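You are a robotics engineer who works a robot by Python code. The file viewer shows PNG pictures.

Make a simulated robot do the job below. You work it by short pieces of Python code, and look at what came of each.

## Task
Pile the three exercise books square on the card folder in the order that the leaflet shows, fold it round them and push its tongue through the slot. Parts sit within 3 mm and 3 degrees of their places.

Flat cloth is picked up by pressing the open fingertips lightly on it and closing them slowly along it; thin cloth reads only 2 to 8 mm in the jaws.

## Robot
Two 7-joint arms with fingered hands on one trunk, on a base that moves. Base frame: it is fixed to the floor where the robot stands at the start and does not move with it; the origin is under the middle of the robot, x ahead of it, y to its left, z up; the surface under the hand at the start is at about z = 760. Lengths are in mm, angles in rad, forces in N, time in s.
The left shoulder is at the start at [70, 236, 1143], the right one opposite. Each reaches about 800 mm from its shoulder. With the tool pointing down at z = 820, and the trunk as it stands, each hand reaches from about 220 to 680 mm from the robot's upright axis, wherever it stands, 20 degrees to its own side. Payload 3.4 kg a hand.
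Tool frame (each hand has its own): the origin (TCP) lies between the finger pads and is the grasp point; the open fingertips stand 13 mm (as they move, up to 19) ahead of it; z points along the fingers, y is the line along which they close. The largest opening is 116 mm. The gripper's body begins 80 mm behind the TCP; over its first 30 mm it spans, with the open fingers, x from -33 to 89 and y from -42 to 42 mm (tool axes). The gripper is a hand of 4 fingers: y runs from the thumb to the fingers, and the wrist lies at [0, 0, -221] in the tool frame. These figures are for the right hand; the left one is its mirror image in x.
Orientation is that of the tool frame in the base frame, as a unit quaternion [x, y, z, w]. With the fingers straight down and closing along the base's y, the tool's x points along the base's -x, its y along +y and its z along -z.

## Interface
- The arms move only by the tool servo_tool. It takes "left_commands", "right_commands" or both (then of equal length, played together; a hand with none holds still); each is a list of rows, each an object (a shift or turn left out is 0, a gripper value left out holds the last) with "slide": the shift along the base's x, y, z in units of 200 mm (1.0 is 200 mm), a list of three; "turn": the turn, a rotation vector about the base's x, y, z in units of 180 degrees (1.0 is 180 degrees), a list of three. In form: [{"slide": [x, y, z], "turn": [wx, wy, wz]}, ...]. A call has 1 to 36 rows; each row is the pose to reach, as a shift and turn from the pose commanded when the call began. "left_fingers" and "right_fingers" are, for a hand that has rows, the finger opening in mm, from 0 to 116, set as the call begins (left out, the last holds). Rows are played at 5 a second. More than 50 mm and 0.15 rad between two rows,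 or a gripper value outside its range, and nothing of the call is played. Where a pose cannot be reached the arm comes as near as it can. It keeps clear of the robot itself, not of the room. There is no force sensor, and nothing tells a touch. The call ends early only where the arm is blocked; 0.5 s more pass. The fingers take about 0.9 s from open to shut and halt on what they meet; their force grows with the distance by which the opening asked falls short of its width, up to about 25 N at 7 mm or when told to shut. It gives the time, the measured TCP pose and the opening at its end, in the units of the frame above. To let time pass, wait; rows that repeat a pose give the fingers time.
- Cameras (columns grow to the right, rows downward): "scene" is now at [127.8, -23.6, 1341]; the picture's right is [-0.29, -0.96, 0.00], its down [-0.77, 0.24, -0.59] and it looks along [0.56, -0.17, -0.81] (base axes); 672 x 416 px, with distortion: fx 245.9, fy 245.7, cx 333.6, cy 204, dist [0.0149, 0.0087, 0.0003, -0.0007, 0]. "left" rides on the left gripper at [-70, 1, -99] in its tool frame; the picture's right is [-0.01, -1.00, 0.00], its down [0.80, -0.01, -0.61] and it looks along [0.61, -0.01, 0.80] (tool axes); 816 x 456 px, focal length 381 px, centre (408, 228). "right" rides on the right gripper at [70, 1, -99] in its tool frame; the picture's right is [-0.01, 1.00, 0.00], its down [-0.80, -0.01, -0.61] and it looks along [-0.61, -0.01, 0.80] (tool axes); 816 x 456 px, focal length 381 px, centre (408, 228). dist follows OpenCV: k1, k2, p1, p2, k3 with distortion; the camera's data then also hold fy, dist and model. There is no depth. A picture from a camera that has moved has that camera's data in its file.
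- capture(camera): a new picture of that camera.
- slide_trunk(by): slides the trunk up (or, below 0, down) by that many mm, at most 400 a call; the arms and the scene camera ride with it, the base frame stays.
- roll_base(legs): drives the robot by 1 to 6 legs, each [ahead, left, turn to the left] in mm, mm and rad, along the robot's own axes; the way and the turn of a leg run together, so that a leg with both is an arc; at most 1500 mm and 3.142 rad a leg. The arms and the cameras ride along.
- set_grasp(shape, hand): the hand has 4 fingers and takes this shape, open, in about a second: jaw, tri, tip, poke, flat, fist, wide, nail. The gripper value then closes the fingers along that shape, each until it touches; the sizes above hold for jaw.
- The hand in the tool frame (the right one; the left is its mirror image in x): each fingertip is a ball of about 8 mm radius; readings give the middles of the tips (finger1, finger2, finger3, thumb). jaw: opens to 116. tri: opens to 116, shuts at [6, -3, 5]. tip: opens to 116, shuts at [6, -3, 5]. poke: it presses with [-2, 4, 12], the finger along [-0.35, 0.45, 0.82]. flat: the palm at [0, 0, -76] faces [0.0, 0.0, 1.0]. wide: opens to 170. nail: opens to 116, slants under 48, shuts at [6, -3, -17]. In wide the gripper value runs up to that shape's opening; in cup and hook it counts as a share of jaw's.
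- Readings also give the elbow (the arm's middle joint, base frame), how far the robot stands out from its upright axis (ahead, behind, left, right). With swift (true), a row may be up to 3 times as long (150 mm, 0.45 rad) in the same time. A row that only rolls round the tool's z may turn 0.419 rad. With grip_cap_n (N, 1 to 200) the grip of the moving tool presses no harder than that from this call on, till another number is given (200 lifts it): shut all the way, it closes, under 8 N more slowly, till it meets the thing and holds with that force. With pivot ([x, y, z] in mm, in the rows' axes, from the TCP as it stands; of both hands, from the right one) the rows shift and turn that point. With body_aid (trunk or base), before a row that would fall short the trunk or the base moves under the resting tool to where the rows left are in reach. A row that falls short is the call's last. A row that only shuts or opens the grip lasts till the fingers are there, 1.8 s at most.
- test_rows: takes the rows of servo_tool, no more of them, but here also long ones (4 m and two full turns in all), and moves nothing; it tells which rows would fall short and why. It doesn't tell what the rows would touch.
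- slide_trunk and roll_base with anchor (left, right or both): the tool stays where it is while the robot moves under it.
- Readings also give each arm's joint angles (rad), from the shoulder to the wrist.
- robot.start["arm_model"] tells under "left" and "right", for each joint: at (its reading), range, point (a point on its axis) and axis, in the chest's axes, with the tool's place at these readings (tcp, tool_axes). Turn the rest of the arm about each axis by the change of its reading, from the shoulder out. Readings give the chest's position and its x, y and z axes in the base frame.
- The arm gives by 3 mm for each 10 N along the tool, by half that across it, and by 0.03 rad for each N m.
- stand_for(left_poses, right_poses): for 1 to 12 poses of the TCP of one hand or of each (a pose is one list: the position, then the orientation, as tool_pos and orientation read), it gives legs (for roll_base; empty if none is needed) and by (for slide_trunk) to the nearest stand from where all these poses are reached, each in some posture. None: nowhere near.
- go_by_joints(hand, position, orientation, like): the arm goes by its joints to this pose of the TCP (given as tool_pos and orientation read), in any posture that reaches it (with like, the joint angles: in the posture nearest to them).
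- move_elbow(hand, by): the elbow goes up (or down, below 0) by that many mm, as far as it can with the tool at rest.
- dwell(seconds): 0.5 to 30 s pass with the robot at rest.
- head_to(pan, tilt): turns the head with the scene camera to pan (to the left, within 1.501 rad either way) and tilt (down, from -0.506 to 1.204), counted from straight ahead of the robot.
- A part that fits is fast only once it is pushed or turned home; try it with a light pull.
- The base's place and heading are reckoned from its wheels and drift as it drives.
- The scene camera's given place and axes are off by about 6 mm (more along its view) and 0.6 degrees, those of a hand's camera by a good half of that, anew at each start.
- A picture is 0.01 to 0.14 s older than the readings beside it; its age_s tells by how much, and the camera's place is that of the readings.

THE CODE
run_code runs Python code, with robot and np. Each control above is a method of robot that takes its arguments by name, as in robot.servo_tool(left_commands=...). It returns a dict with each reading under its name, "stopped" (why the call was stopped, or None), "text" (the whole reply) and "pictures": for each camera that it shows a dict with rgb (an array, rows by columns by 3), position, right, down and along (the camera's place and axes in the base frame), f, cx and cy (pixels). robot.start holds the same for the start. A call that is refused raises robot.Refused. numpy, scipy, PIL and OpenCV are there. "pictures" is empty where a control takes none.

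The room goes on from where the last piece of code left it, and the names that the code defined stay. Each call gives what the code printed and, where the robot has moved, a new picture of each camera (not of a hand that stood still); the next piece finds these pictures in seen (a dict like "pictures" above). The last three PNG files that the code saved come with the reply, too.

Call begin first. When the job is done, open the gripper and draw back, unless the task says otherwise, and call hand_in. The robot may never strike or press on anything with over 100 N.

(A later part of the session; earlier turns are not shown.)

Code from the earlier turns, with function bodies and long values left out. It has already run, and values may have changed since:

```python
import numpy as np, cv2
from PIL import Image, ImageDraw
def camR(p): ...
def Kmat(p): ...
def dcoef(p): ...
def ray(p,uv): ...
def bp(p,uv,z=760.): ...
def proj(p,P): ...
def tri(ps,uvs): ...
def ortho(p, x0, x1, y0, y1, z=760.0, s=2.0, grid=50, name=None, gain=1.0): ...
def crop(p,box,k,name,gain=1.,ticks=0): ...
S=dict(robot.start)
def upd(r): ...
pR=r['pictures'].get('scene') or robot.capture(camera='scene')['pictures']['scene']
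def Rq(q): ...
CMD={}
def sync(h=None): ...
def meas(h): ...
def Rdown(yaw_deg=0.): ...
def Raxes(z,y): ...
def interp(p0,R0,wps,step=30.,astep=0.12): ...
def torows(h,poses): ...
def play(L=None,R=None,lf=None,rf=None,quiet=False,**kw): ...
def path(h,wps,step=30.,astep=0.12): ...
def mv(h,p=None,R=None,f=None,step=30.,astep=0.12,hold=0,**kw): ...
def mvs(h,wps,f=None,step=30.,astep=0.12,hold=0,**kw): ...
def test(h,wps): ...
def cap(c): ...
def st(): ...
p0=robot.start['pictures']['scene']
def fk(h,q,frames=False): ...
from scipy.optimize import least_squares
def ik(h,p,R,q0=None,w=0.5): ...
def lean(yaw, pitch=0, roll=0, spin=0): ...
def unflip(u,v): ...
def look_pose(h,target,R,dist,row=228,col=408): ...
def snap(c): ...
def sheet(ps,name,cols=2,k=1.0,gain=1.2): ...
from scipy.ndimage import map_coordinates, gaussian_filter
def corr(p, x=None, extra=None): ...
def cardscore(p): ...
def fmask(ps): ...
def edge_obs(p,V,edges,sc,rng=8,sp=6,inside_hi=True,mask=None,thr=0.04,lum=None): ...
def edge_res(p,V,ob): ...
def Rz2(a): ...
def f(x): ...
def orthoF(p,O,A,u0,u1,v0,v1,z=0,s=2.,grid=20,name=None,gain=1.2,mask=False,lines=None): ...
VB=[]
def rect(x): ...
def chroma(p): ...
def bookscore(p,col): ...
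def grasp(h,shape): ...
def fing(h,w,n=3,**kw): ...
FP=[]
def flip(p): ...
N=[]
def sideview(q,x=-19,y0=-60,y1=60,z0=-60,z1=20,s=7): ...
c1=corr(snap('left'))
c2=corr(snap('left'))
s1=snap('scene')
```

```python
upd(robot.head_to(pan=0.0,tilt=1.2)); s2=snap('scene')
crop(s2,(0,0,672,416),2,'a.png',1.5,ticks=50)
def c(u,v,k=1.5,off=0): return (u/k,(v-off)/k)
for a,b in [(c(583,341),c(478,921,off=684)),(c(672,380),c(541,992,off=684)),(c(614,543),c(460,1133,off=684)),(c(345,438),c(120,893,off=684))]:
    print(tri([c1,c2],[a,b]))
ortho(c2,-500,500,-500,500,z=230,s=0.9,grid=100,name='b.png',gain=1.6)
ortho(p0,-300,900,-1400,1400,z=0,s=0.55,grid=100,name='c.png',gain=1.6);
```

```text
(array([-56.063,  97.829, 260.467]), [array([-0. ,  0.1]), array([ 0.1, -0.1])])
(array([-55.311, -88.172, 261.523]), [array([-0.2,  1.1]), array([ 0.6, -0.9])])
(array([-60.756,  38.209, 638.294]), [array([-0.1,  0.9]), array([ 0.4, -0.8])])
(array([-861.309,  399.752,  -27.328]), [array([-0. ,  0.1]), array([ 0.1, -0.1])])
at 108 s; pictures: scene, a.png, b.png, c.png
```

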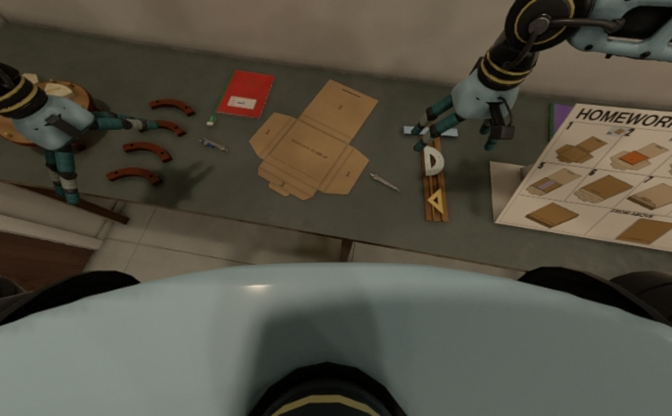

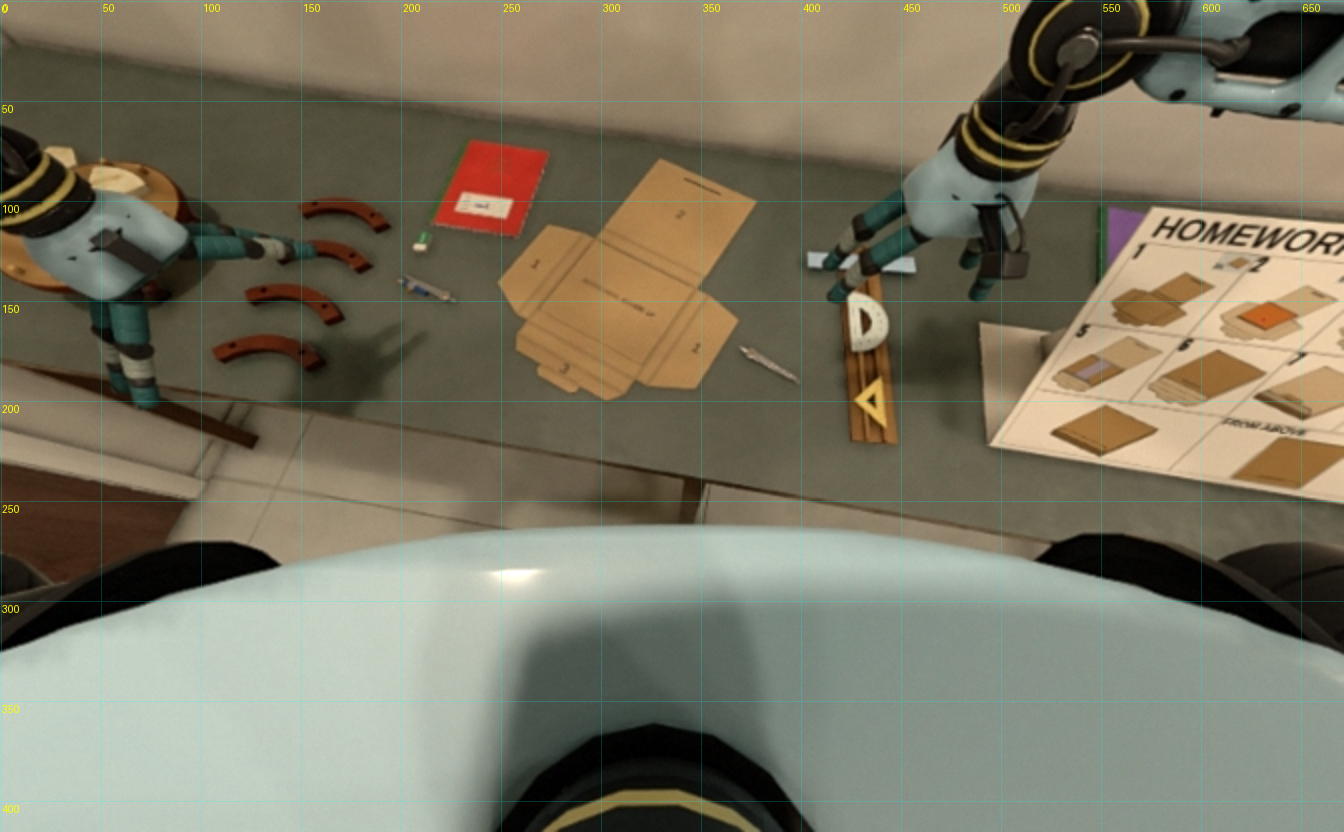

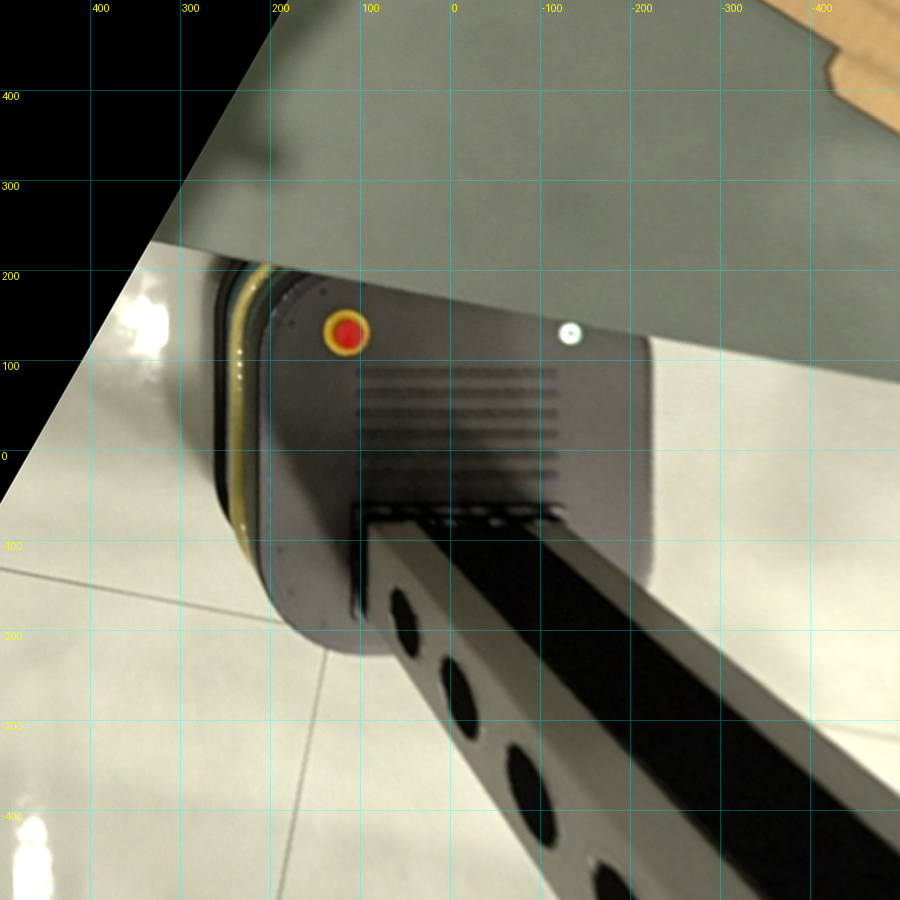

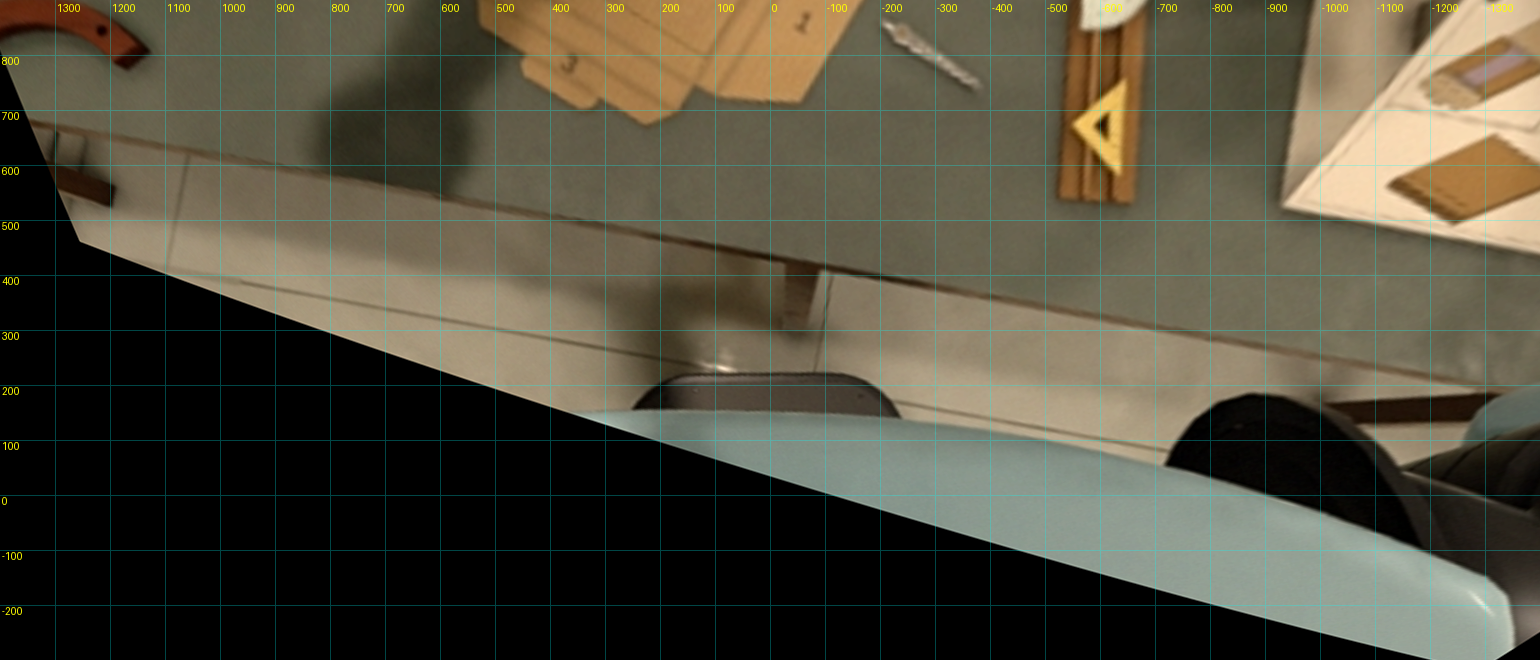

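```python
TH=np.radians(-10.3)
def T2B(a,b,z=0): return Rz2(TH)@np.array([a,b,z],float)
def B2T(p): return Rz2(TH).T@np.array(p,float)
print(B2T(bp(s2,(130,223),0)),B2T(bp(s2,(250,219),760)),B2T(bp(s2,(500,265),760)))
print(S['robot x, y, heading'],S['chest position'])
def goto(a,b,hd=None,**kw):
    # straight leg (turn first) to table-frame a,b
    x,y,h=S['robot x, y, heading']; hd=TH if hd is None else hd
    legs=[]
    if abs(hd-h)>0.02: legs.append([0,0,float(hd-h)]); h=hd
    d=Rz2(h).T@(T2B(a,b)-[x,y,0]); legs.append([float(d[0]),float(d[1]),0.])
    r=upd(robot.roll_base(legs=legs,**kw)); sync()
    print('base',S['robot x, y, heading'],B2T([*S['robot x, y, heading'][:2],0]),r['stopped'],[(k,v) for k,v in r.items() if k not in robot.start]); return r
grasp('right','wide')
wl=[((400,300,1080),lean(0,0))]; wr=[((380,-236,1110),lean(90,0))]
upd(robot.slide_trunk(by=110)); sync()
print(test('left',wl),test('right',wr))
```

```text
[ 308.458 1244.64     0.   ] [262.803 271.271 760.   ] [ 258.631 -366.354  760.   ]
[1.4, -1.0, -0.001] [1.5, 0.4, 1199.5]
wide 169.1 [[18.5, 93.6, -12.5], [-19.8, 93.0, -12.8], [-19.2, -92.5, -12.8], [19.1, -93.4, -13.0]] [398.8, -230.4, 999.1]
every row is in reach
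left fingertips at the last pose, as now bent (base frame): [[418.0, 395.0, 1094.0], [380.0, 394.0, 1094.0], [381.0, 205.0, 1093.0], [419.0, 209.0, 1091.0]] every row is in reach
right fingertips at the last pose, as now bent (base frame): [[286.0, -256.0, 1123.0], [286.0, -218.0, 1124.0], [474.0, -219.0, 1124.0], [473.0, -257.0, 1123.0]]
at 111 s; pictures: scene, right, left
```

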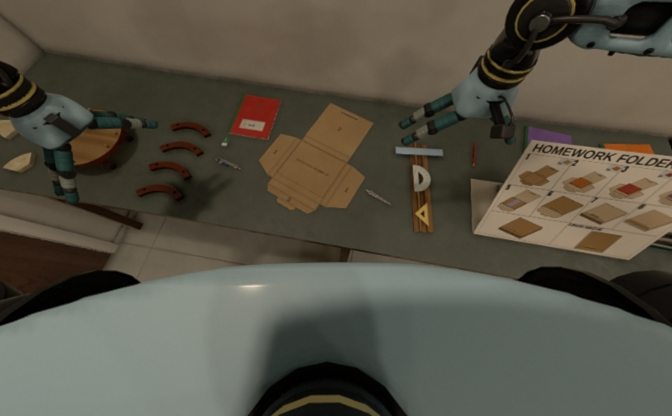

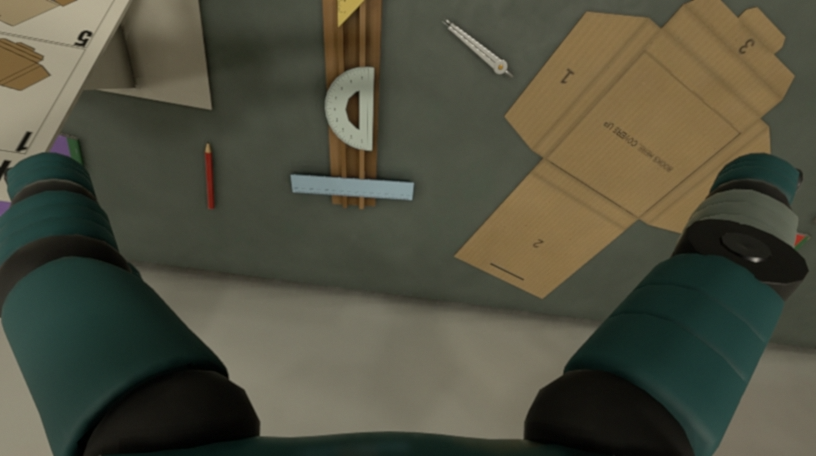

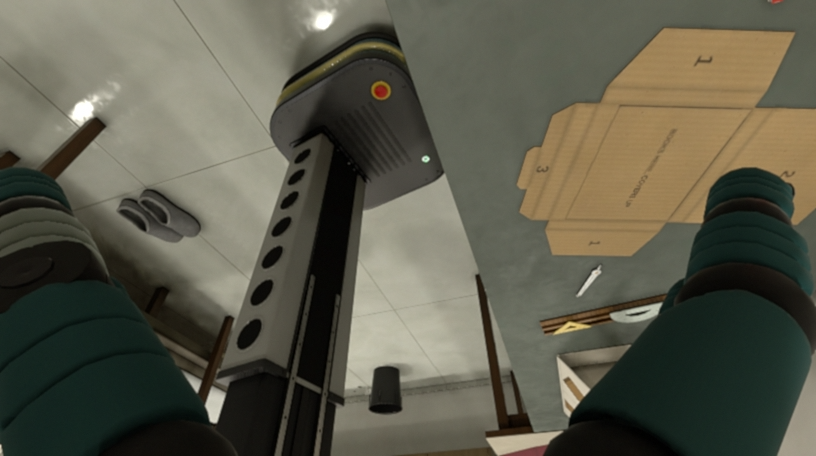

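```python
play(L=path('left',[((400,330,1125),lean(0,0))],40,0.14),R=path('right',[((400,-236,1125),lean(90,0)),((400,-236,1125),lean(170,0))],40,0.14))
st()
goto(0,-610)
upd(robot.head_to(pan=-0.3,tilt=1.0))
st()
```

```text
left at [ 401.4  328.3 1125.6] err [ 1.4 -1.7  0.6] rot err [0.2 0.1 0.2] w 166.5 t 115.9
right at [ 400.  -236.5 1125.9] err [ 0.  -0.5  0.9] rot err [ 0.2  0.2 -0.1] w 168.4 t 115.9
left_tool_pos [401.4, 328.3, 1125.6]
left_orientation [-0.002, 1.0, 0.002, -0.001]
left_gripper_width 166.5
left_joint angles [1.176, 1.356, -1.014, 2.08, -1.564, 1.761, -0.864]
left_elbow [154.0, 501.4, 1289.0]
right_tool_pos [400.0, -236.5, 1125.9]
right_orientation [0.996, -0.088, -0.002, -0.002]
right_gripper_width 168.4
right_joint angles [2.04, 1.122, -1.953, 2.131, -1.374, 1.503, -0.433]
right_elbow [200.4, -471.3, 1363.7]
robot x, y, heading [1.4, -1.0, -0.001]
chest position [3.0, -0.4, 1306.3]
trunk travel left (down, up) [-813.0, 127.0]
stands out [496.0, 263.0, 568.0, 540.0]
time 115.9
base [-109.7, -607.3, -0.18] [   0.654 -617.128    0.   ] None []
left_tool_pos [342.1, -352.2, 1126.8]
left_orientation [0.089, 0.996, 0.002, 0.001]
left_gripper_width 166.5
left_joint angles [1.176, 1.356, -1.014, 2.08, -1.564, 1.761, -0.864]
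left_elbow [125.9, -137.5, 1290.7]
right_tool_pos [237.7, -908.5, 1126.5]
right_orientation [0.984, -0.179, -0.004, -0.002]
right_gripper_width 168.4
right_joint angles [2.04, 1.124, -1.953, 2.131, -1.374, 1.503, -0.431]
right_elbow [0.6, -1099.5, 1363.4]
robot x, y, heading [-111.3, -602.8, -0.182]
chest position [-108.7, -603.3, 1308.1]
trunk travel left (down, up) [-815.0, 125.0]
stands out [496.0, 263.0, 567.0, 541.0]
time 121.2
at 121 s; pictures: scene, right, left
```

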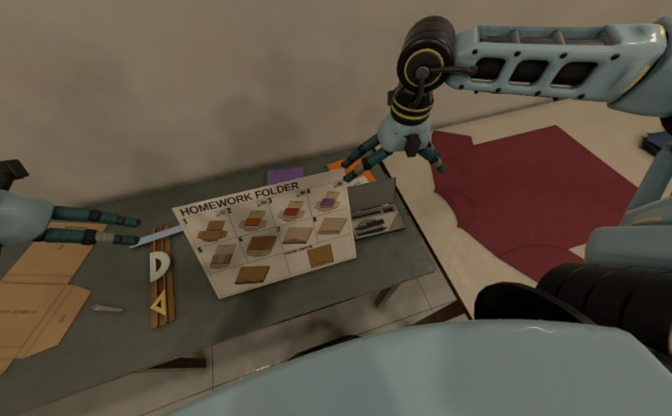

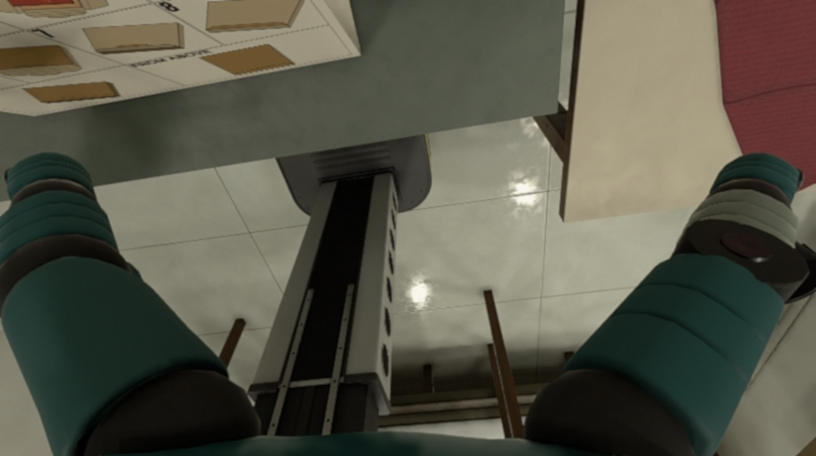

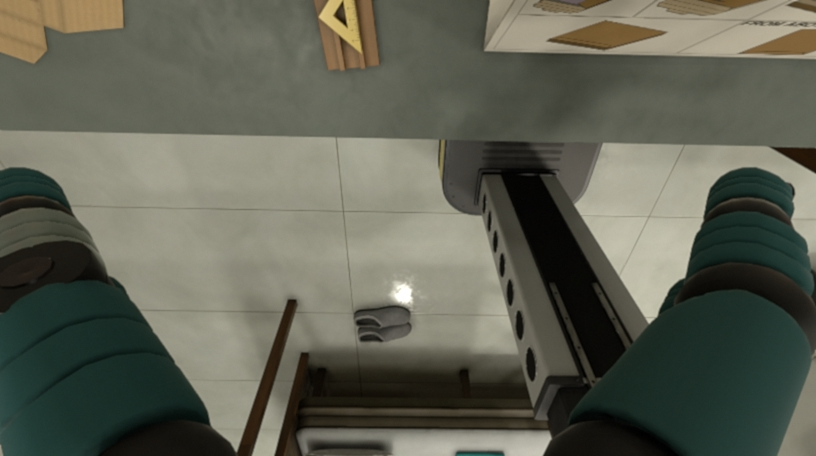

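```python
s3=snap('scene'); print(B2T(bp(s3,(379,305),0)),B2T(bp(s3,(206,363),0)),B2T(bp(s3,(437,272),760)))
goto(140,-630)
Ro=lean(-10.3,20,0,180)
p=T2B(640,-880,1080); 
print(test('right',[(T2B(620,-880,1130),Ro),(p,Ro)]))
```

```text
[ 300.004 -964.593    0.   ] [313.116 -18.673   0.   ] [  243.505 -1002.171   760.   ]
base [27.7, -647.3, -0.183] [ 142.992 -631.916    0.   ] None []
every row is in reach
right fingertips at the last pose, as now bent (base frame): [[470.0, -1075.0, 1098.0], [435.0, -1069.0, 1085.0], [468.0, -884.0, 1085.0], [503.0, -891.0, 1097.0]]
at 123 s; pictures: scene, right, left
```

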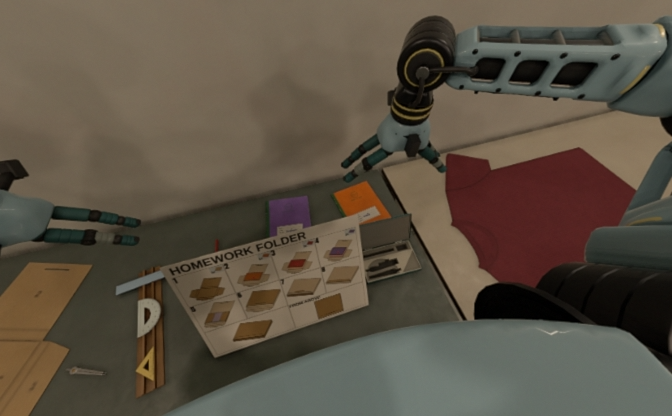

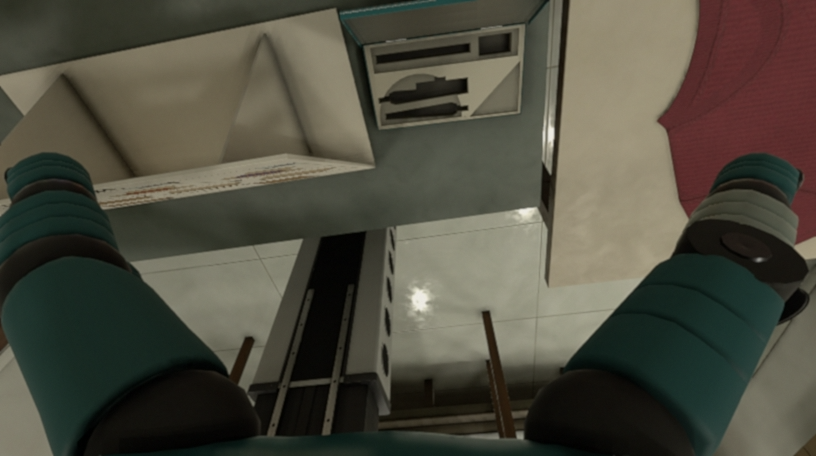

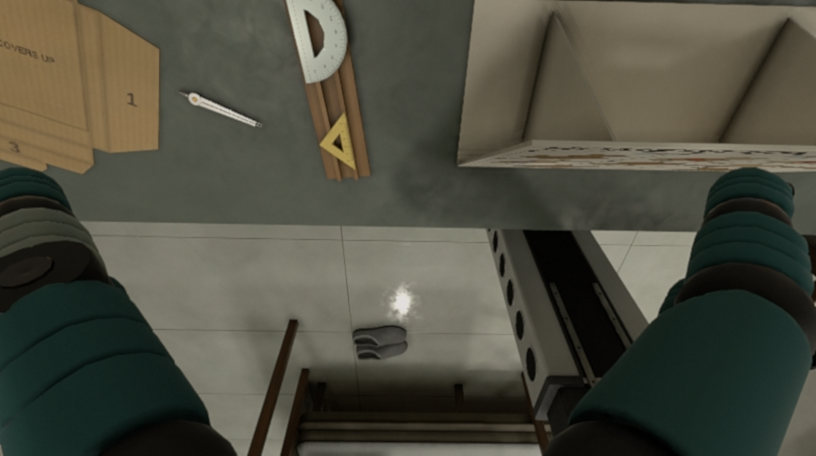

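```python
mv('left',T2B(480,-170,1125),lean(-10,0),step=40)
mvs('right',[(T2B(620,-880,1130),Ro),(T2B(660,-880,1030),Ro)],step=40)
o1=corr(snap('right')); st()
orthoF(o1,T2B(680,-850,766),TH,-200,200,-220,320,s=2.5,name='a.png');
```

```text
left at [ 443.6 -253.9 1124.6] err [ 1.7 -0.8 -0.4] rot err [ 0.2 -0.  -0.3] w 166.5 t 124.8
right at [ 493.5 -986.2 1029.1] err [ 1.5 -2.4 -0.9] rot err [-0.1  0.5  0.1] w 168.4 t 126.9
left_tool_pos [442.1, -254.9, 1122.3]
left_orientation [0.089, 0.996, 0.002, 0.001]
left_gripper_width 166.5
left_joint angles [1.094, 1.834, -1.049, 2.054, -1.442, 1.564, -1.314]
left_elbow [152.0, -153.6, 1343.7]
right_tool_pos [493.5, -986.2, 1029.1]
right_orientation [0.982, -0.087, 0.169, 0.017]
right_gripper_width 168.4
right_joint angles [1.78, 1.005, -2.042, 1.906, -1.862, 1.049, -0.581]
right_elbow [176.0, -1136.5, 1330.9]
robot x, y, heading [27.7, -647.3, -0.183]
chest position [29.3, -644.9, 1309.6]
trunk travel left (down, up) [-815.0, 125.0]
stands out [572.0, 263.0, 568.0, 526.0]
time 126.9
at 127 s; pictures: scene, right, left, a.png
```

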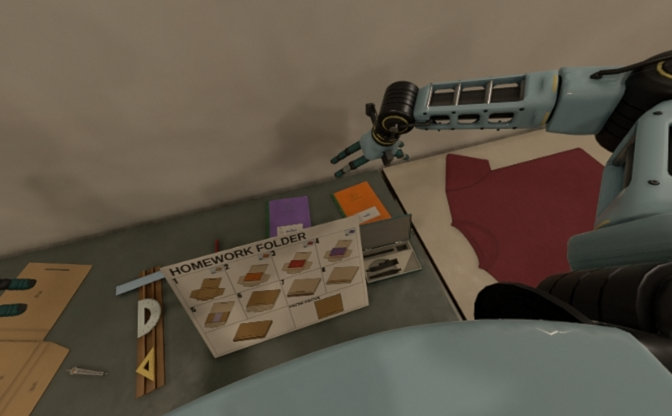

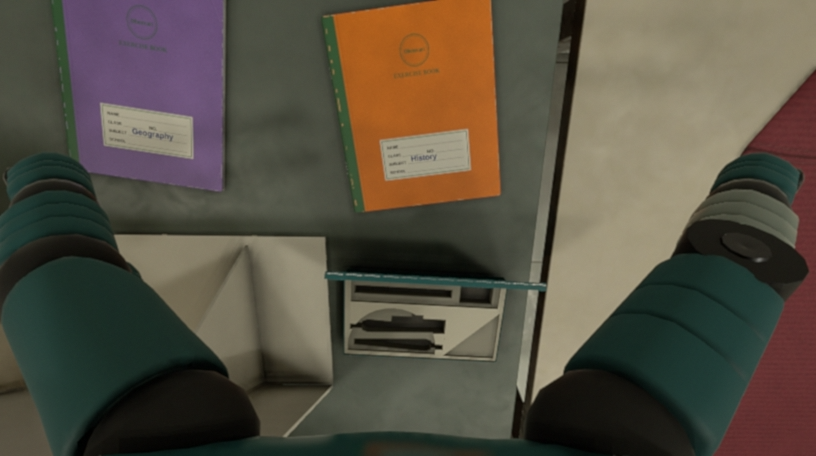

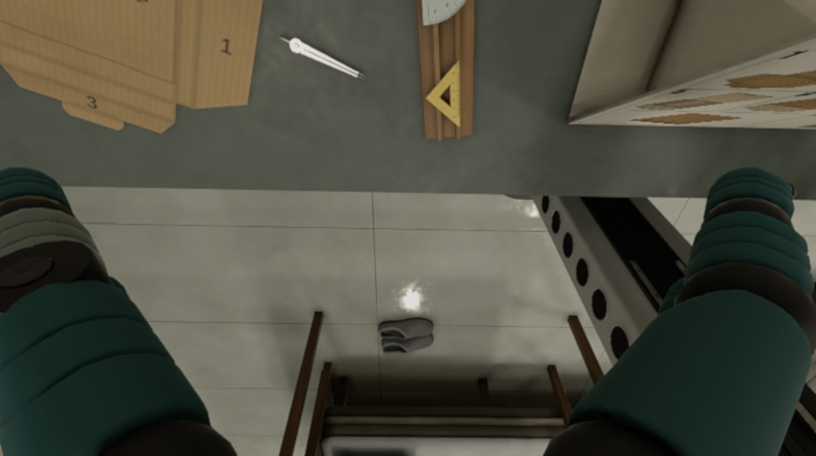

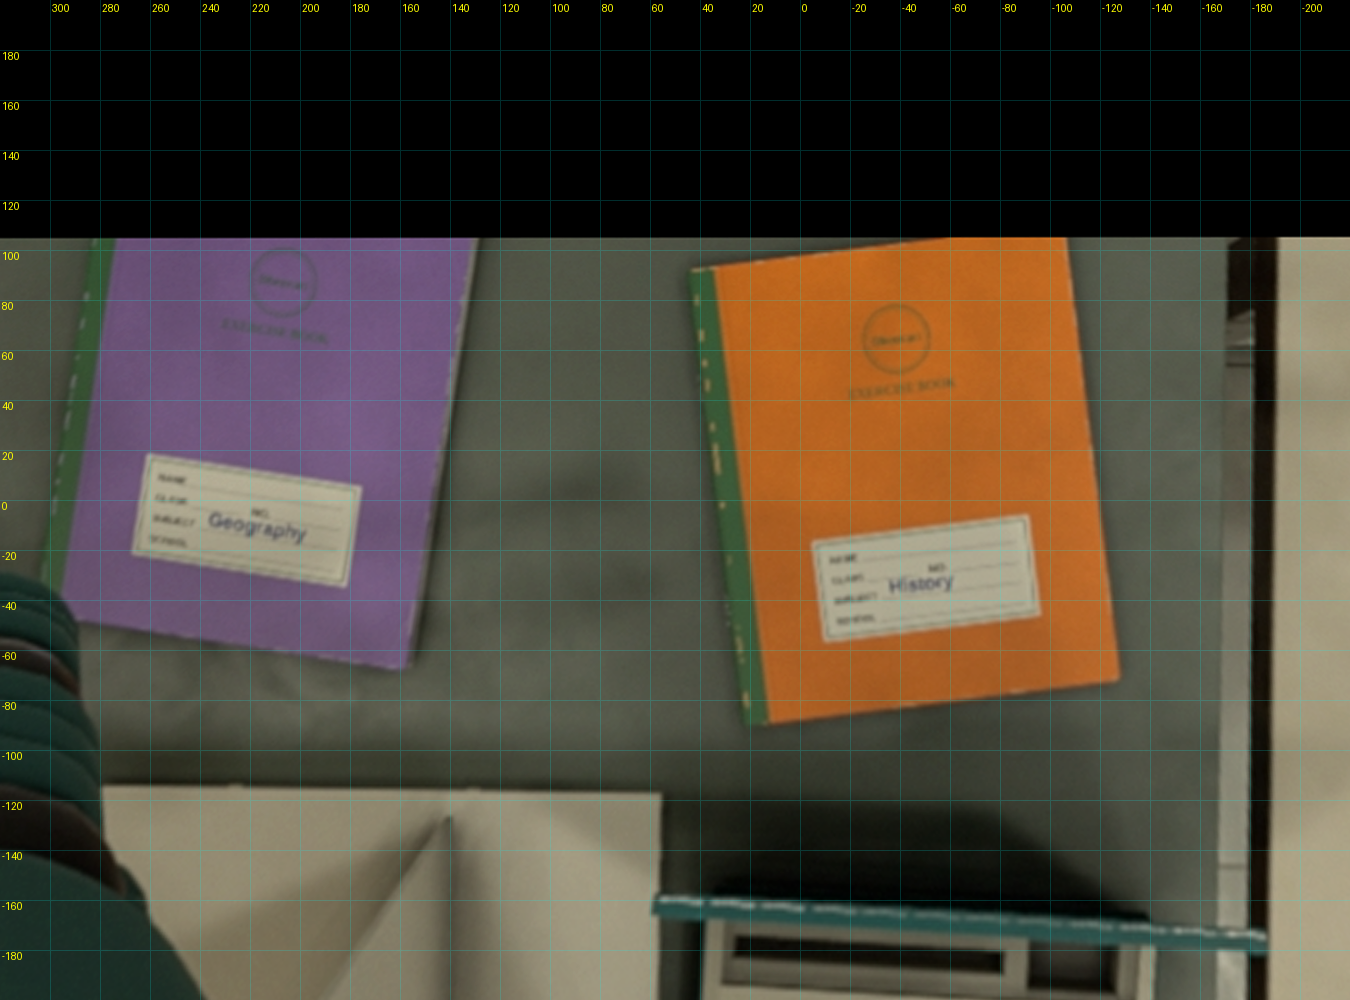

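```python
mv('right',T2B(680,-890,1080),lean(-3.6,20,0,180),step=40)
upd(robot.slide_trunk(by=-120)); sync()
o2=corr(snap('right'))
mv('right',T2B(700,-890,900),lean(-3.6,10,0,180),step=30,hold=1)
o3=corr(snap('right'))
st()
def edge_obs_rgb(p,V,edges,rng=6,sp=6,mask=None,thr=8,W=None):
    img=gaussian_filter(p['rgb'].astype(float),(0.5,0.5,0))
    out=[]
    for (i,j) in edges:
        a,b=proj(p,V[i]),proj(p,V[j])
        if a[0]<-5000 or b[0]<-5000: continue
        L=np.linalg.norm(b-a)
        if L<10 or L>5000: continue
        t=(b-a)/L; nrm=np.array([-t[1],t[0]])
        for s in np.arange(5,L-4.9,sp):
            c=a+t*s
            if not(rng+3<c[0]<img.shape[1]-rng-3 and rng+3<c[1]<img.shape[0]-rng-3): continue
            if mask is not None and mask[int(c[1]),int(c[0])]: continue
            ds=np.arange(-rng,rng+.01,.25); pts=c+ds[:,None]*nrm
            pr=np.stack([np.mean([map_coordinates(img[...,ch],[pts[:,1]+o*t[1],pts[:,0]+o*t[0]],order=1) for o in(-2,0,2)],0) for ch in range(3)],1)
            if W is not None: pr=pr@W
            g=np.sqrt(sum(np.convolve(pr[:,ch],np.r_[np.ones(4),0,-np.ones(4)]/4,'same')**2 for ch in range(pr.shape[1]))); g[:5]=0;g[-5:]=0
            k=np.argmax(g)
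            if g[k]<thr: continue
            lo,hi=max(k-5,0),min(k+6,len(g)); w=np.clip(g[lo:hi]-0.6*g[k],0,None)
            d=(ds[lo:hi]*w).sum()/w.sum()
            out.append((i,j,*(c+d*nrm)))
    return np.array(out).reshape(-1,4)
BK=np.array([184.5,151.,-62.5,-21.6,-47,41,66])
def bookV(x,g=None):
    L,W,l0,l1,m0,m1,sp=BK if g is None else g
    loc=np.array([[L/2,W/2],[L/2,-W/2],[-L/2,-W/2],[-L/2,W/2],[l1,m1],[l1,m0],[l0,m0],[l0,m1],[L/2,sp],[-L/2,sp]])
    return np.c_[loc,np.zeros(10)]@Rz2(x[2]).T+[x[0],x[1],x[3]]
BE=[(0,1),(1,2),(2,3),(3,0),(4,5),(5,6),(6,7),(7,4),(8,9)]
def fmask1(p):
    a=gaussian_filter(p['rgb'].astype(float),(1,1,0)); m=((a[...,1]-a[...,0]>10)&(a[...,2]-a[...,0]>8)).astype(np.uint8)
    m=cv2.morphologyEx(m,cv2.MORPH_OPEN,np.ones((9,9),np.uint8))
    m=cv2.morphologyEx(m,cv2.MORPH_CLOSE,np.ones((91,31),np.uint8))
    return cv2.dilate(m,np.ones((25,25),np.uint8))
def fitbook(ps,x0,freez=True,freeg=False,rngs=(12,6,4),name=None):
    x=np.array(x0,float); g=BK.copy(); ms=[fmask1(p) for p in ps]
    for rng in rngs:
        ob=[edge_obs_rgb(p,bookV(x,g),BE,rng,mask=m) for p,m in zip(ps,ms)]
        def f(y): return np.r_[np.concatenate([edge_res(p,bookV(y[:4],y[4:]),o) for p,o in zip(ps,ob)]),(y[3]-x0[3])*(0.01 if freez else 100),(y[4:]-BK)*(0.01 if freeg else 100)]
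        s=least_squares(f,np.r_[x,g],loss='soft_l1',f_scale=0.4,x_scale=np.r_[1,1,.01,1,np.ones(7)]); x=s.x[:4]; g=s.x[4:]
    print('book',x[:2],round(np.degrees(x[2]),2),round(x[3],2),g if freeg else '',[round(float(np.median(np.abs(edge_res(p,bookV(x,g),o)))),2) for p,o in zip(ps,ob)],[len(o) for o in ob])
    return x,g
c_=T2B(690.5,-892.5)
xo,go=fitbook([o1,o2,o3],[c_[0],c_[1],np.radians(-3.6),766],freeg=True)
xr,gr=fitbook(VB,[760,286,np.radians(-11.4),766],freeg=True)
sheet([o2,o3],'a.png')
```

```text
right at [ 510.3 -997.4 1078.4] err [ 0.4 -0.2 -1.6] rot err [-0.1  0.2  0.1] w 168.4 t 127.8
right at [  528.6 -1000.3   898.5] err [-1.   0.5 -1.5] rot err [ 0.4  0.  -0. ] w 168.4 t 132.0
left_tool_pos [442.7, -253.6, 1003.4]
left_orientation [0.089, 0.996, 0.002, 0.001]
left_gripper_width 166.5
left_joint angles [1.114, 1.831, -1.059, 2.053, -1.443, 1.576, -1.314]
left_elbow [151.1, -153.3, 1221.4]
right_tool_pos [528.6, -1000.3, 898.5]
right_orientation [0.996, -0.032, 0.087, -0.001]
right_gripper_width 168.4
right_joint angles [1.731, 0.829, -2.007, 1.532, -1.538, 1.107, -0.995]
right_elbow [222.6, -1108.8, 1212.2]
robot x, y, heading [27.7, -647.3, -0.183]
chest position [28.3, -645.1, 1187.5]
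trunk travel left (down, up) [-695.0, 245.0]
stands out [635.0, 263.0, 568.0, 494.0]
time 132.0
book [  517.741 -1005.725] -3.2 764.1 [185.078 142.085 -63.115 -21.537 -42.567  45.686  71.042] [0.18, 0.22, 0.1] [165, 212, 211]
code18:56: RuntimeWarning: invalid value encountered in divide
  t=b-a;t/=np.linalg.norm(t,axis=1,keepdims=True)
book [758.846 281.042] -11.28 765.89 [184.667 142.266 -62.778 -21.62  -41.8    45.795  71.132] [0.47, 1.25, 0.14] [234, 202, 216]
at 132 s; pictures: scene, right, left, a.png
```

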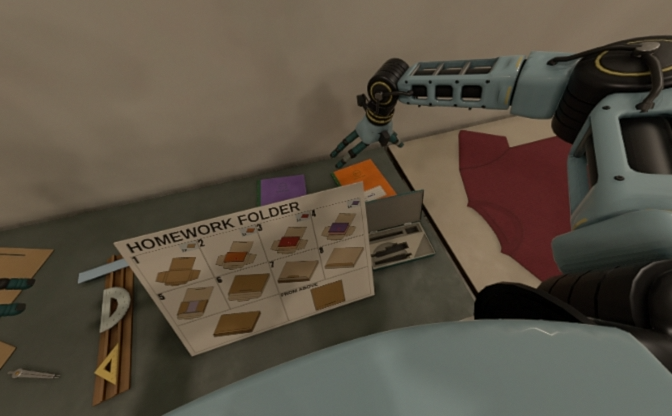

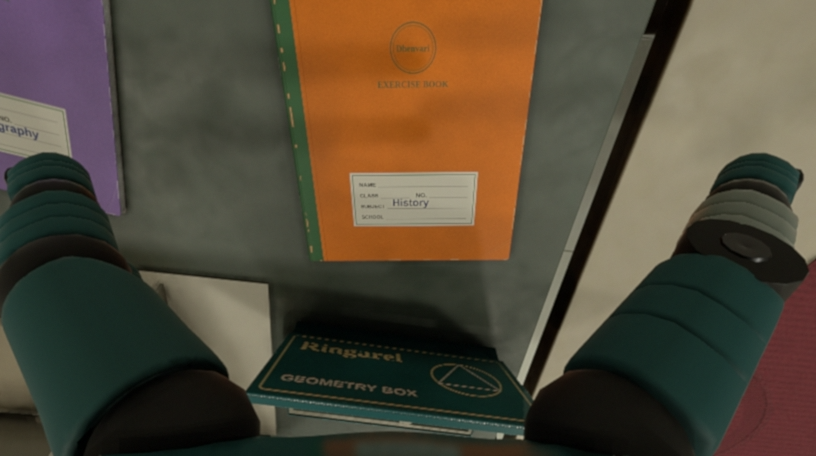

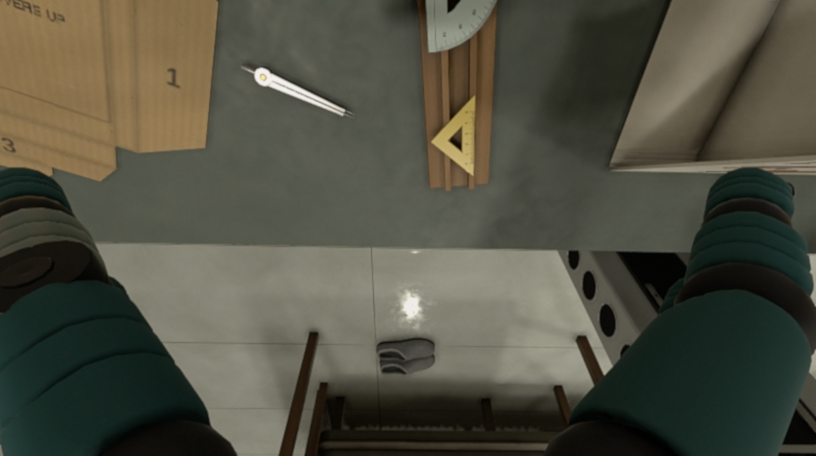

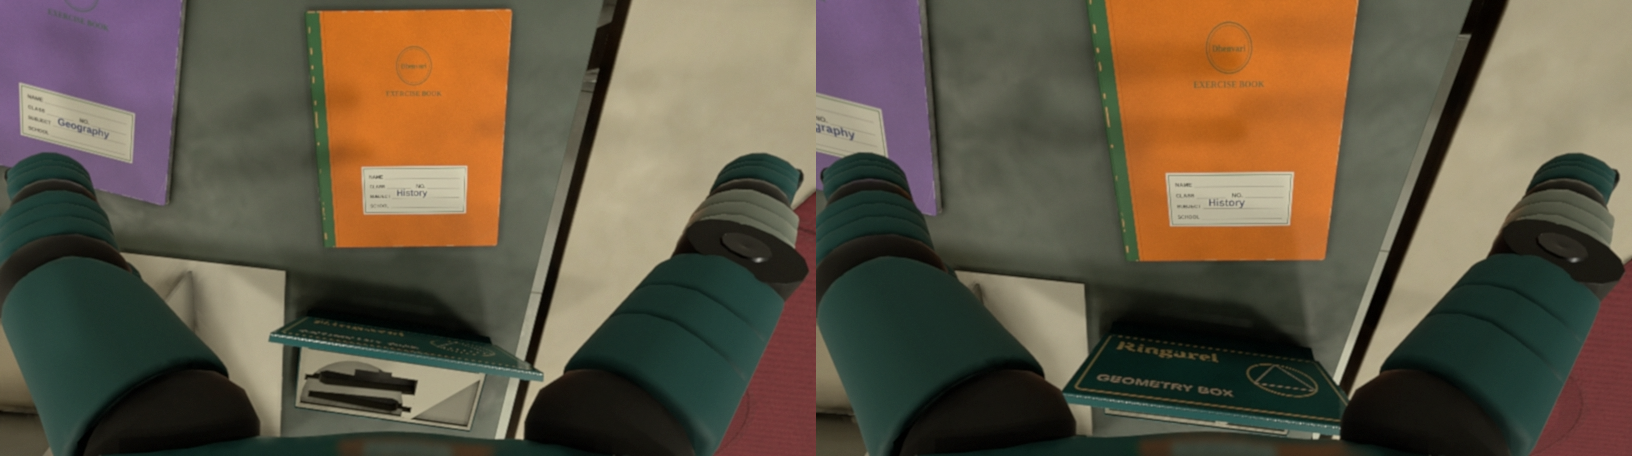

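```python
BK=np.array([185.,151.6,-63.0,-21.55,-47.1,41.0,66.4])
BE=[(0,1),(1,2),(2,3),(4,5),(5,6),(6,7),(7,4),(8,9)]
R4=lean(-3.6,0,0,100)
print(test('right',[(T2B(700,-900,860),R4)]))
mv('right',T2B(690,-930,850),R4,step=30,hold=1)
o4=corr(snap('right'))
xo,go=fitbook([o1,o2,o3,o4],[518,-1001,np.radians(-3.2),764.5])
orthoF(o4,np.array([xo[0],xo[1],xo[3]]),xo[2],-110,110,-100,100,s=5,grid=10,name='a.png');
```

```text
every row is in reach
right fingertips at the last pose, as now bent (base frame): [[437.0, -1041.0, 872.0], [432.0, -1003.0, 872.0], [619.0, -982.0, 873.0], [623.0, -1020.0, 872.0]]
right at [  513.2 -1039.5   849.7] err [ 0.6 -1.1 -0.3] rot err [-0.2 -0.  -0.1] w 168.4 t 134.9
book [  519.257 -1001.082] -3.21 764.62  [0.17, 0.37, 0.49, 0.45] [135, 172, 171, 248]
at 135 s; pictures: scene, right, a.png
```

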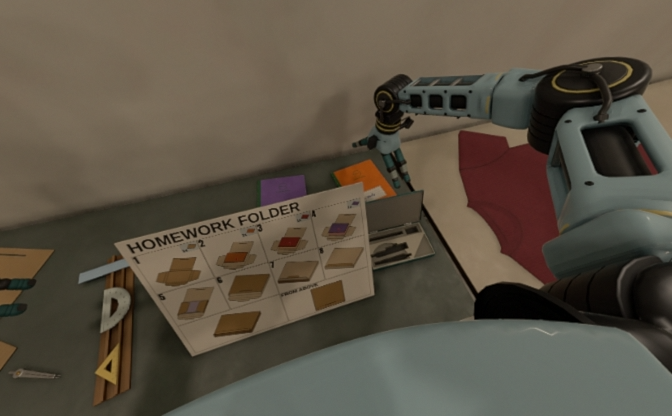

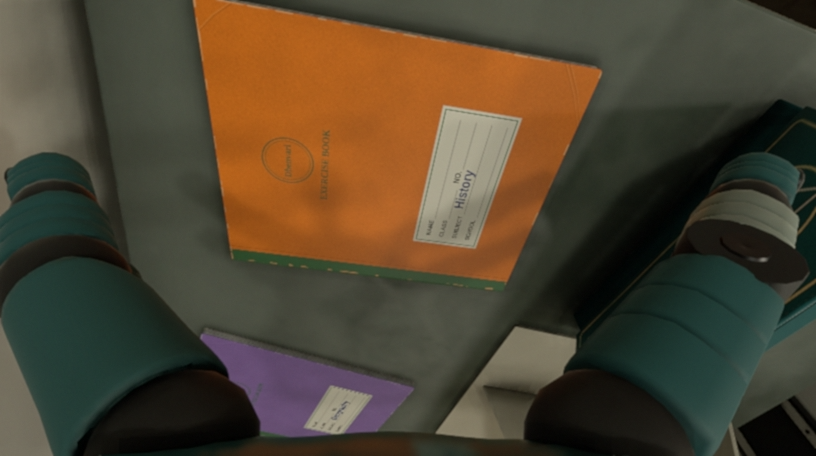

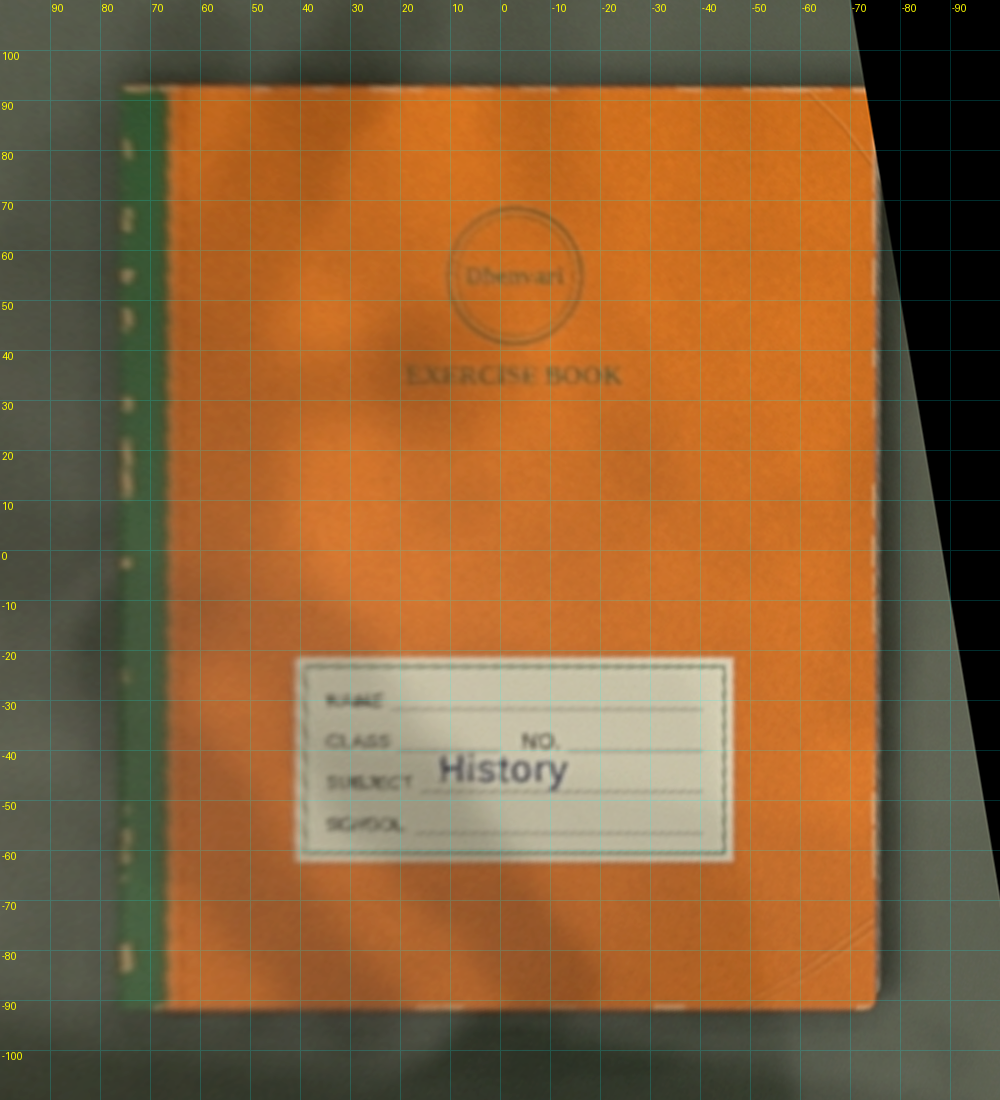

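```python
def tips(h):
    p,R=meas(h); return R.apply(np.array(S[h+'_fingertips']))+p
def servo_to(h,p,R,tol=0.7,n=2,**kw):
    # move, then trim the command so that the measured pose meets the aim
    p=np.array(p,float); mv(h,p,R,quiet=True,hold=1,**kw)
    for i in range(n):
        pm,Rm=meas(h); e=p-pm
        if np.linalg.norm(e)<tol: break
        mv(h,CMD[h][0]+e,None,quiet=True,hold=1)
    pm,Rm=meas(h); print(h,'at',pm,'err',np.round(pm-p,1),np.round(np.degrees((Rm*R.inv()).as_rotvec()),2),'w',S[h+'_gripper_width'])
Rg=lean(np.degrees(xo[2])+180)
mv('right',(xo[0],xo[1],830),Rg,f=162)
servo_to('right',(xo[0],xo[1],778),Rg,step=15)
o5=corr(snap('right')); x5,_=fitbook([o5],xo,freez=False)
print(tips('right'))
for i in range(5):
    mv('right',CMD['right'][0]-[0,0,3],None,quiet=True,hold=1); t=tips('right'); print(CMD['right'][0][2].round(1),S['right_tool_pos'],S['right_gripper_width'],(t[:,2]-8).round(1))
```

```text
right at [  519.8 -1002.6   829.8] err [ 0.5 -1.5 -0.2] rot err [0.1 0.1 0. ] w 162.0 t 137.8
right at [  519.4 -1000.6   778.6] err [0.1 0.5 0.6] [ 0.11 -0.    0.01] w 162.0
book [ 522.295 -996.215] -1.95 764.62  [0.65] [60]
[[  533.322 -1091.741   788.219]
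 [  495.621 -1088.928   788.722]
 [  506.081  -909.431   788.481]
 [  543.694  -912.041   789.078]]
774.3 [520.0, -999.9, 774.4] 162.0 [775.8 776.4 776.5 777. ]
771.3 [519.8, -1000.6, 770.2] 162.0 [771.6 772.2 772.3 772.8]
768.3 [520.4, -1000.6, 768.4] 162.0 [769.8 770.4 770.5 771. ]
765.3 [521.3, -1000.7, 766.0] 162.0 [767.6 768.1 767.9 768.5]
762.3 [521.1, -999.1, 762.1] 162.0 [763.9 764.4 763.8 764.4]
at 143 s; pictures: scene, right
```

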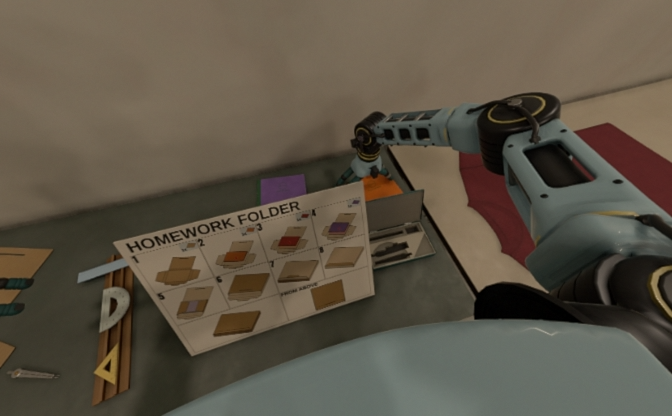

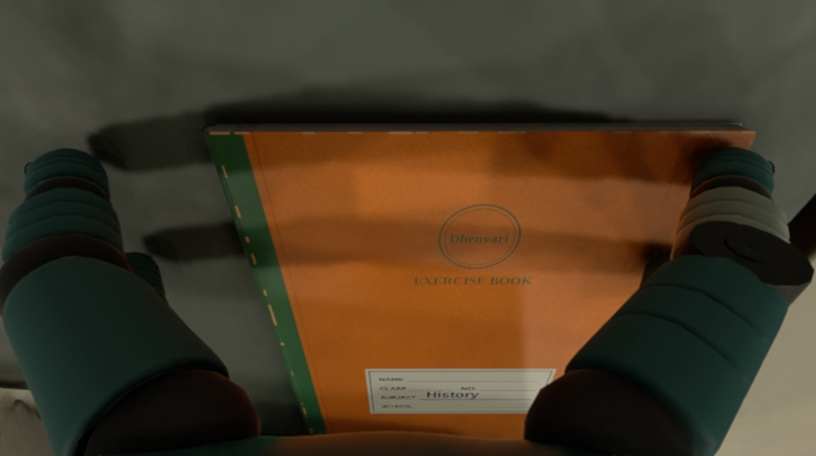

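```python
o6=corr(snap('right'))
O_=np.array([xo[0],xo[1],xo[3]])
a=orthoF(o5,O_,xo[2],-180,130,-150,150,s=2.5,grid=20); b=orthoF(o6,O_,xo[2],-180,130,-150,150,s=2.5,grid=20)
sheet([{'rgb':a},{'rgb':b}],'a.png',gain=1); sheet([o5,o6],'b.png')
print(o5['position'],o6['position'],o6['along'],S['right_orientation']); st()
```

```text
[  590.51  -1005.873   879.777] [  591.809 -1004.765   864.181] [-0.608  0.033 -0.794] [1.0, -0.028, 0.0, 0.0]
left_tool_pos [441.8, -253.0, 1003.9]
left_orientation [0.089, 0.996, 0.002, 0.001]
left_gripper_width 166.5
left_joint angles [1.101, 1.833, -1.045, 2.053, -1.44, 1.576, -1.314]
left_elbow [153.0, -153.4, 1220.7]
right_tool_pos [521.1, -999.1, 762.1]
right_orientation [1.0, -0.028, 0.0, 0.0]
right_gripper_width 162.0
right_joint angles [1.415, 0.586, -2.019, 1.114, -1.443, 1.035, -1.178]
right_elbow [260.7, -1060.4, 1134.7]
robot x, y, heading [27.7, -647.3, -0.183]
chest position [28.1, -644.4, 1185.9]
trunk travel left (down, up) [-695.0, 245.0]
stands out [647.0, 263.0, 569.0, 438.0]
time 143.3
at 143 s; pictures: a.png, b.png
```

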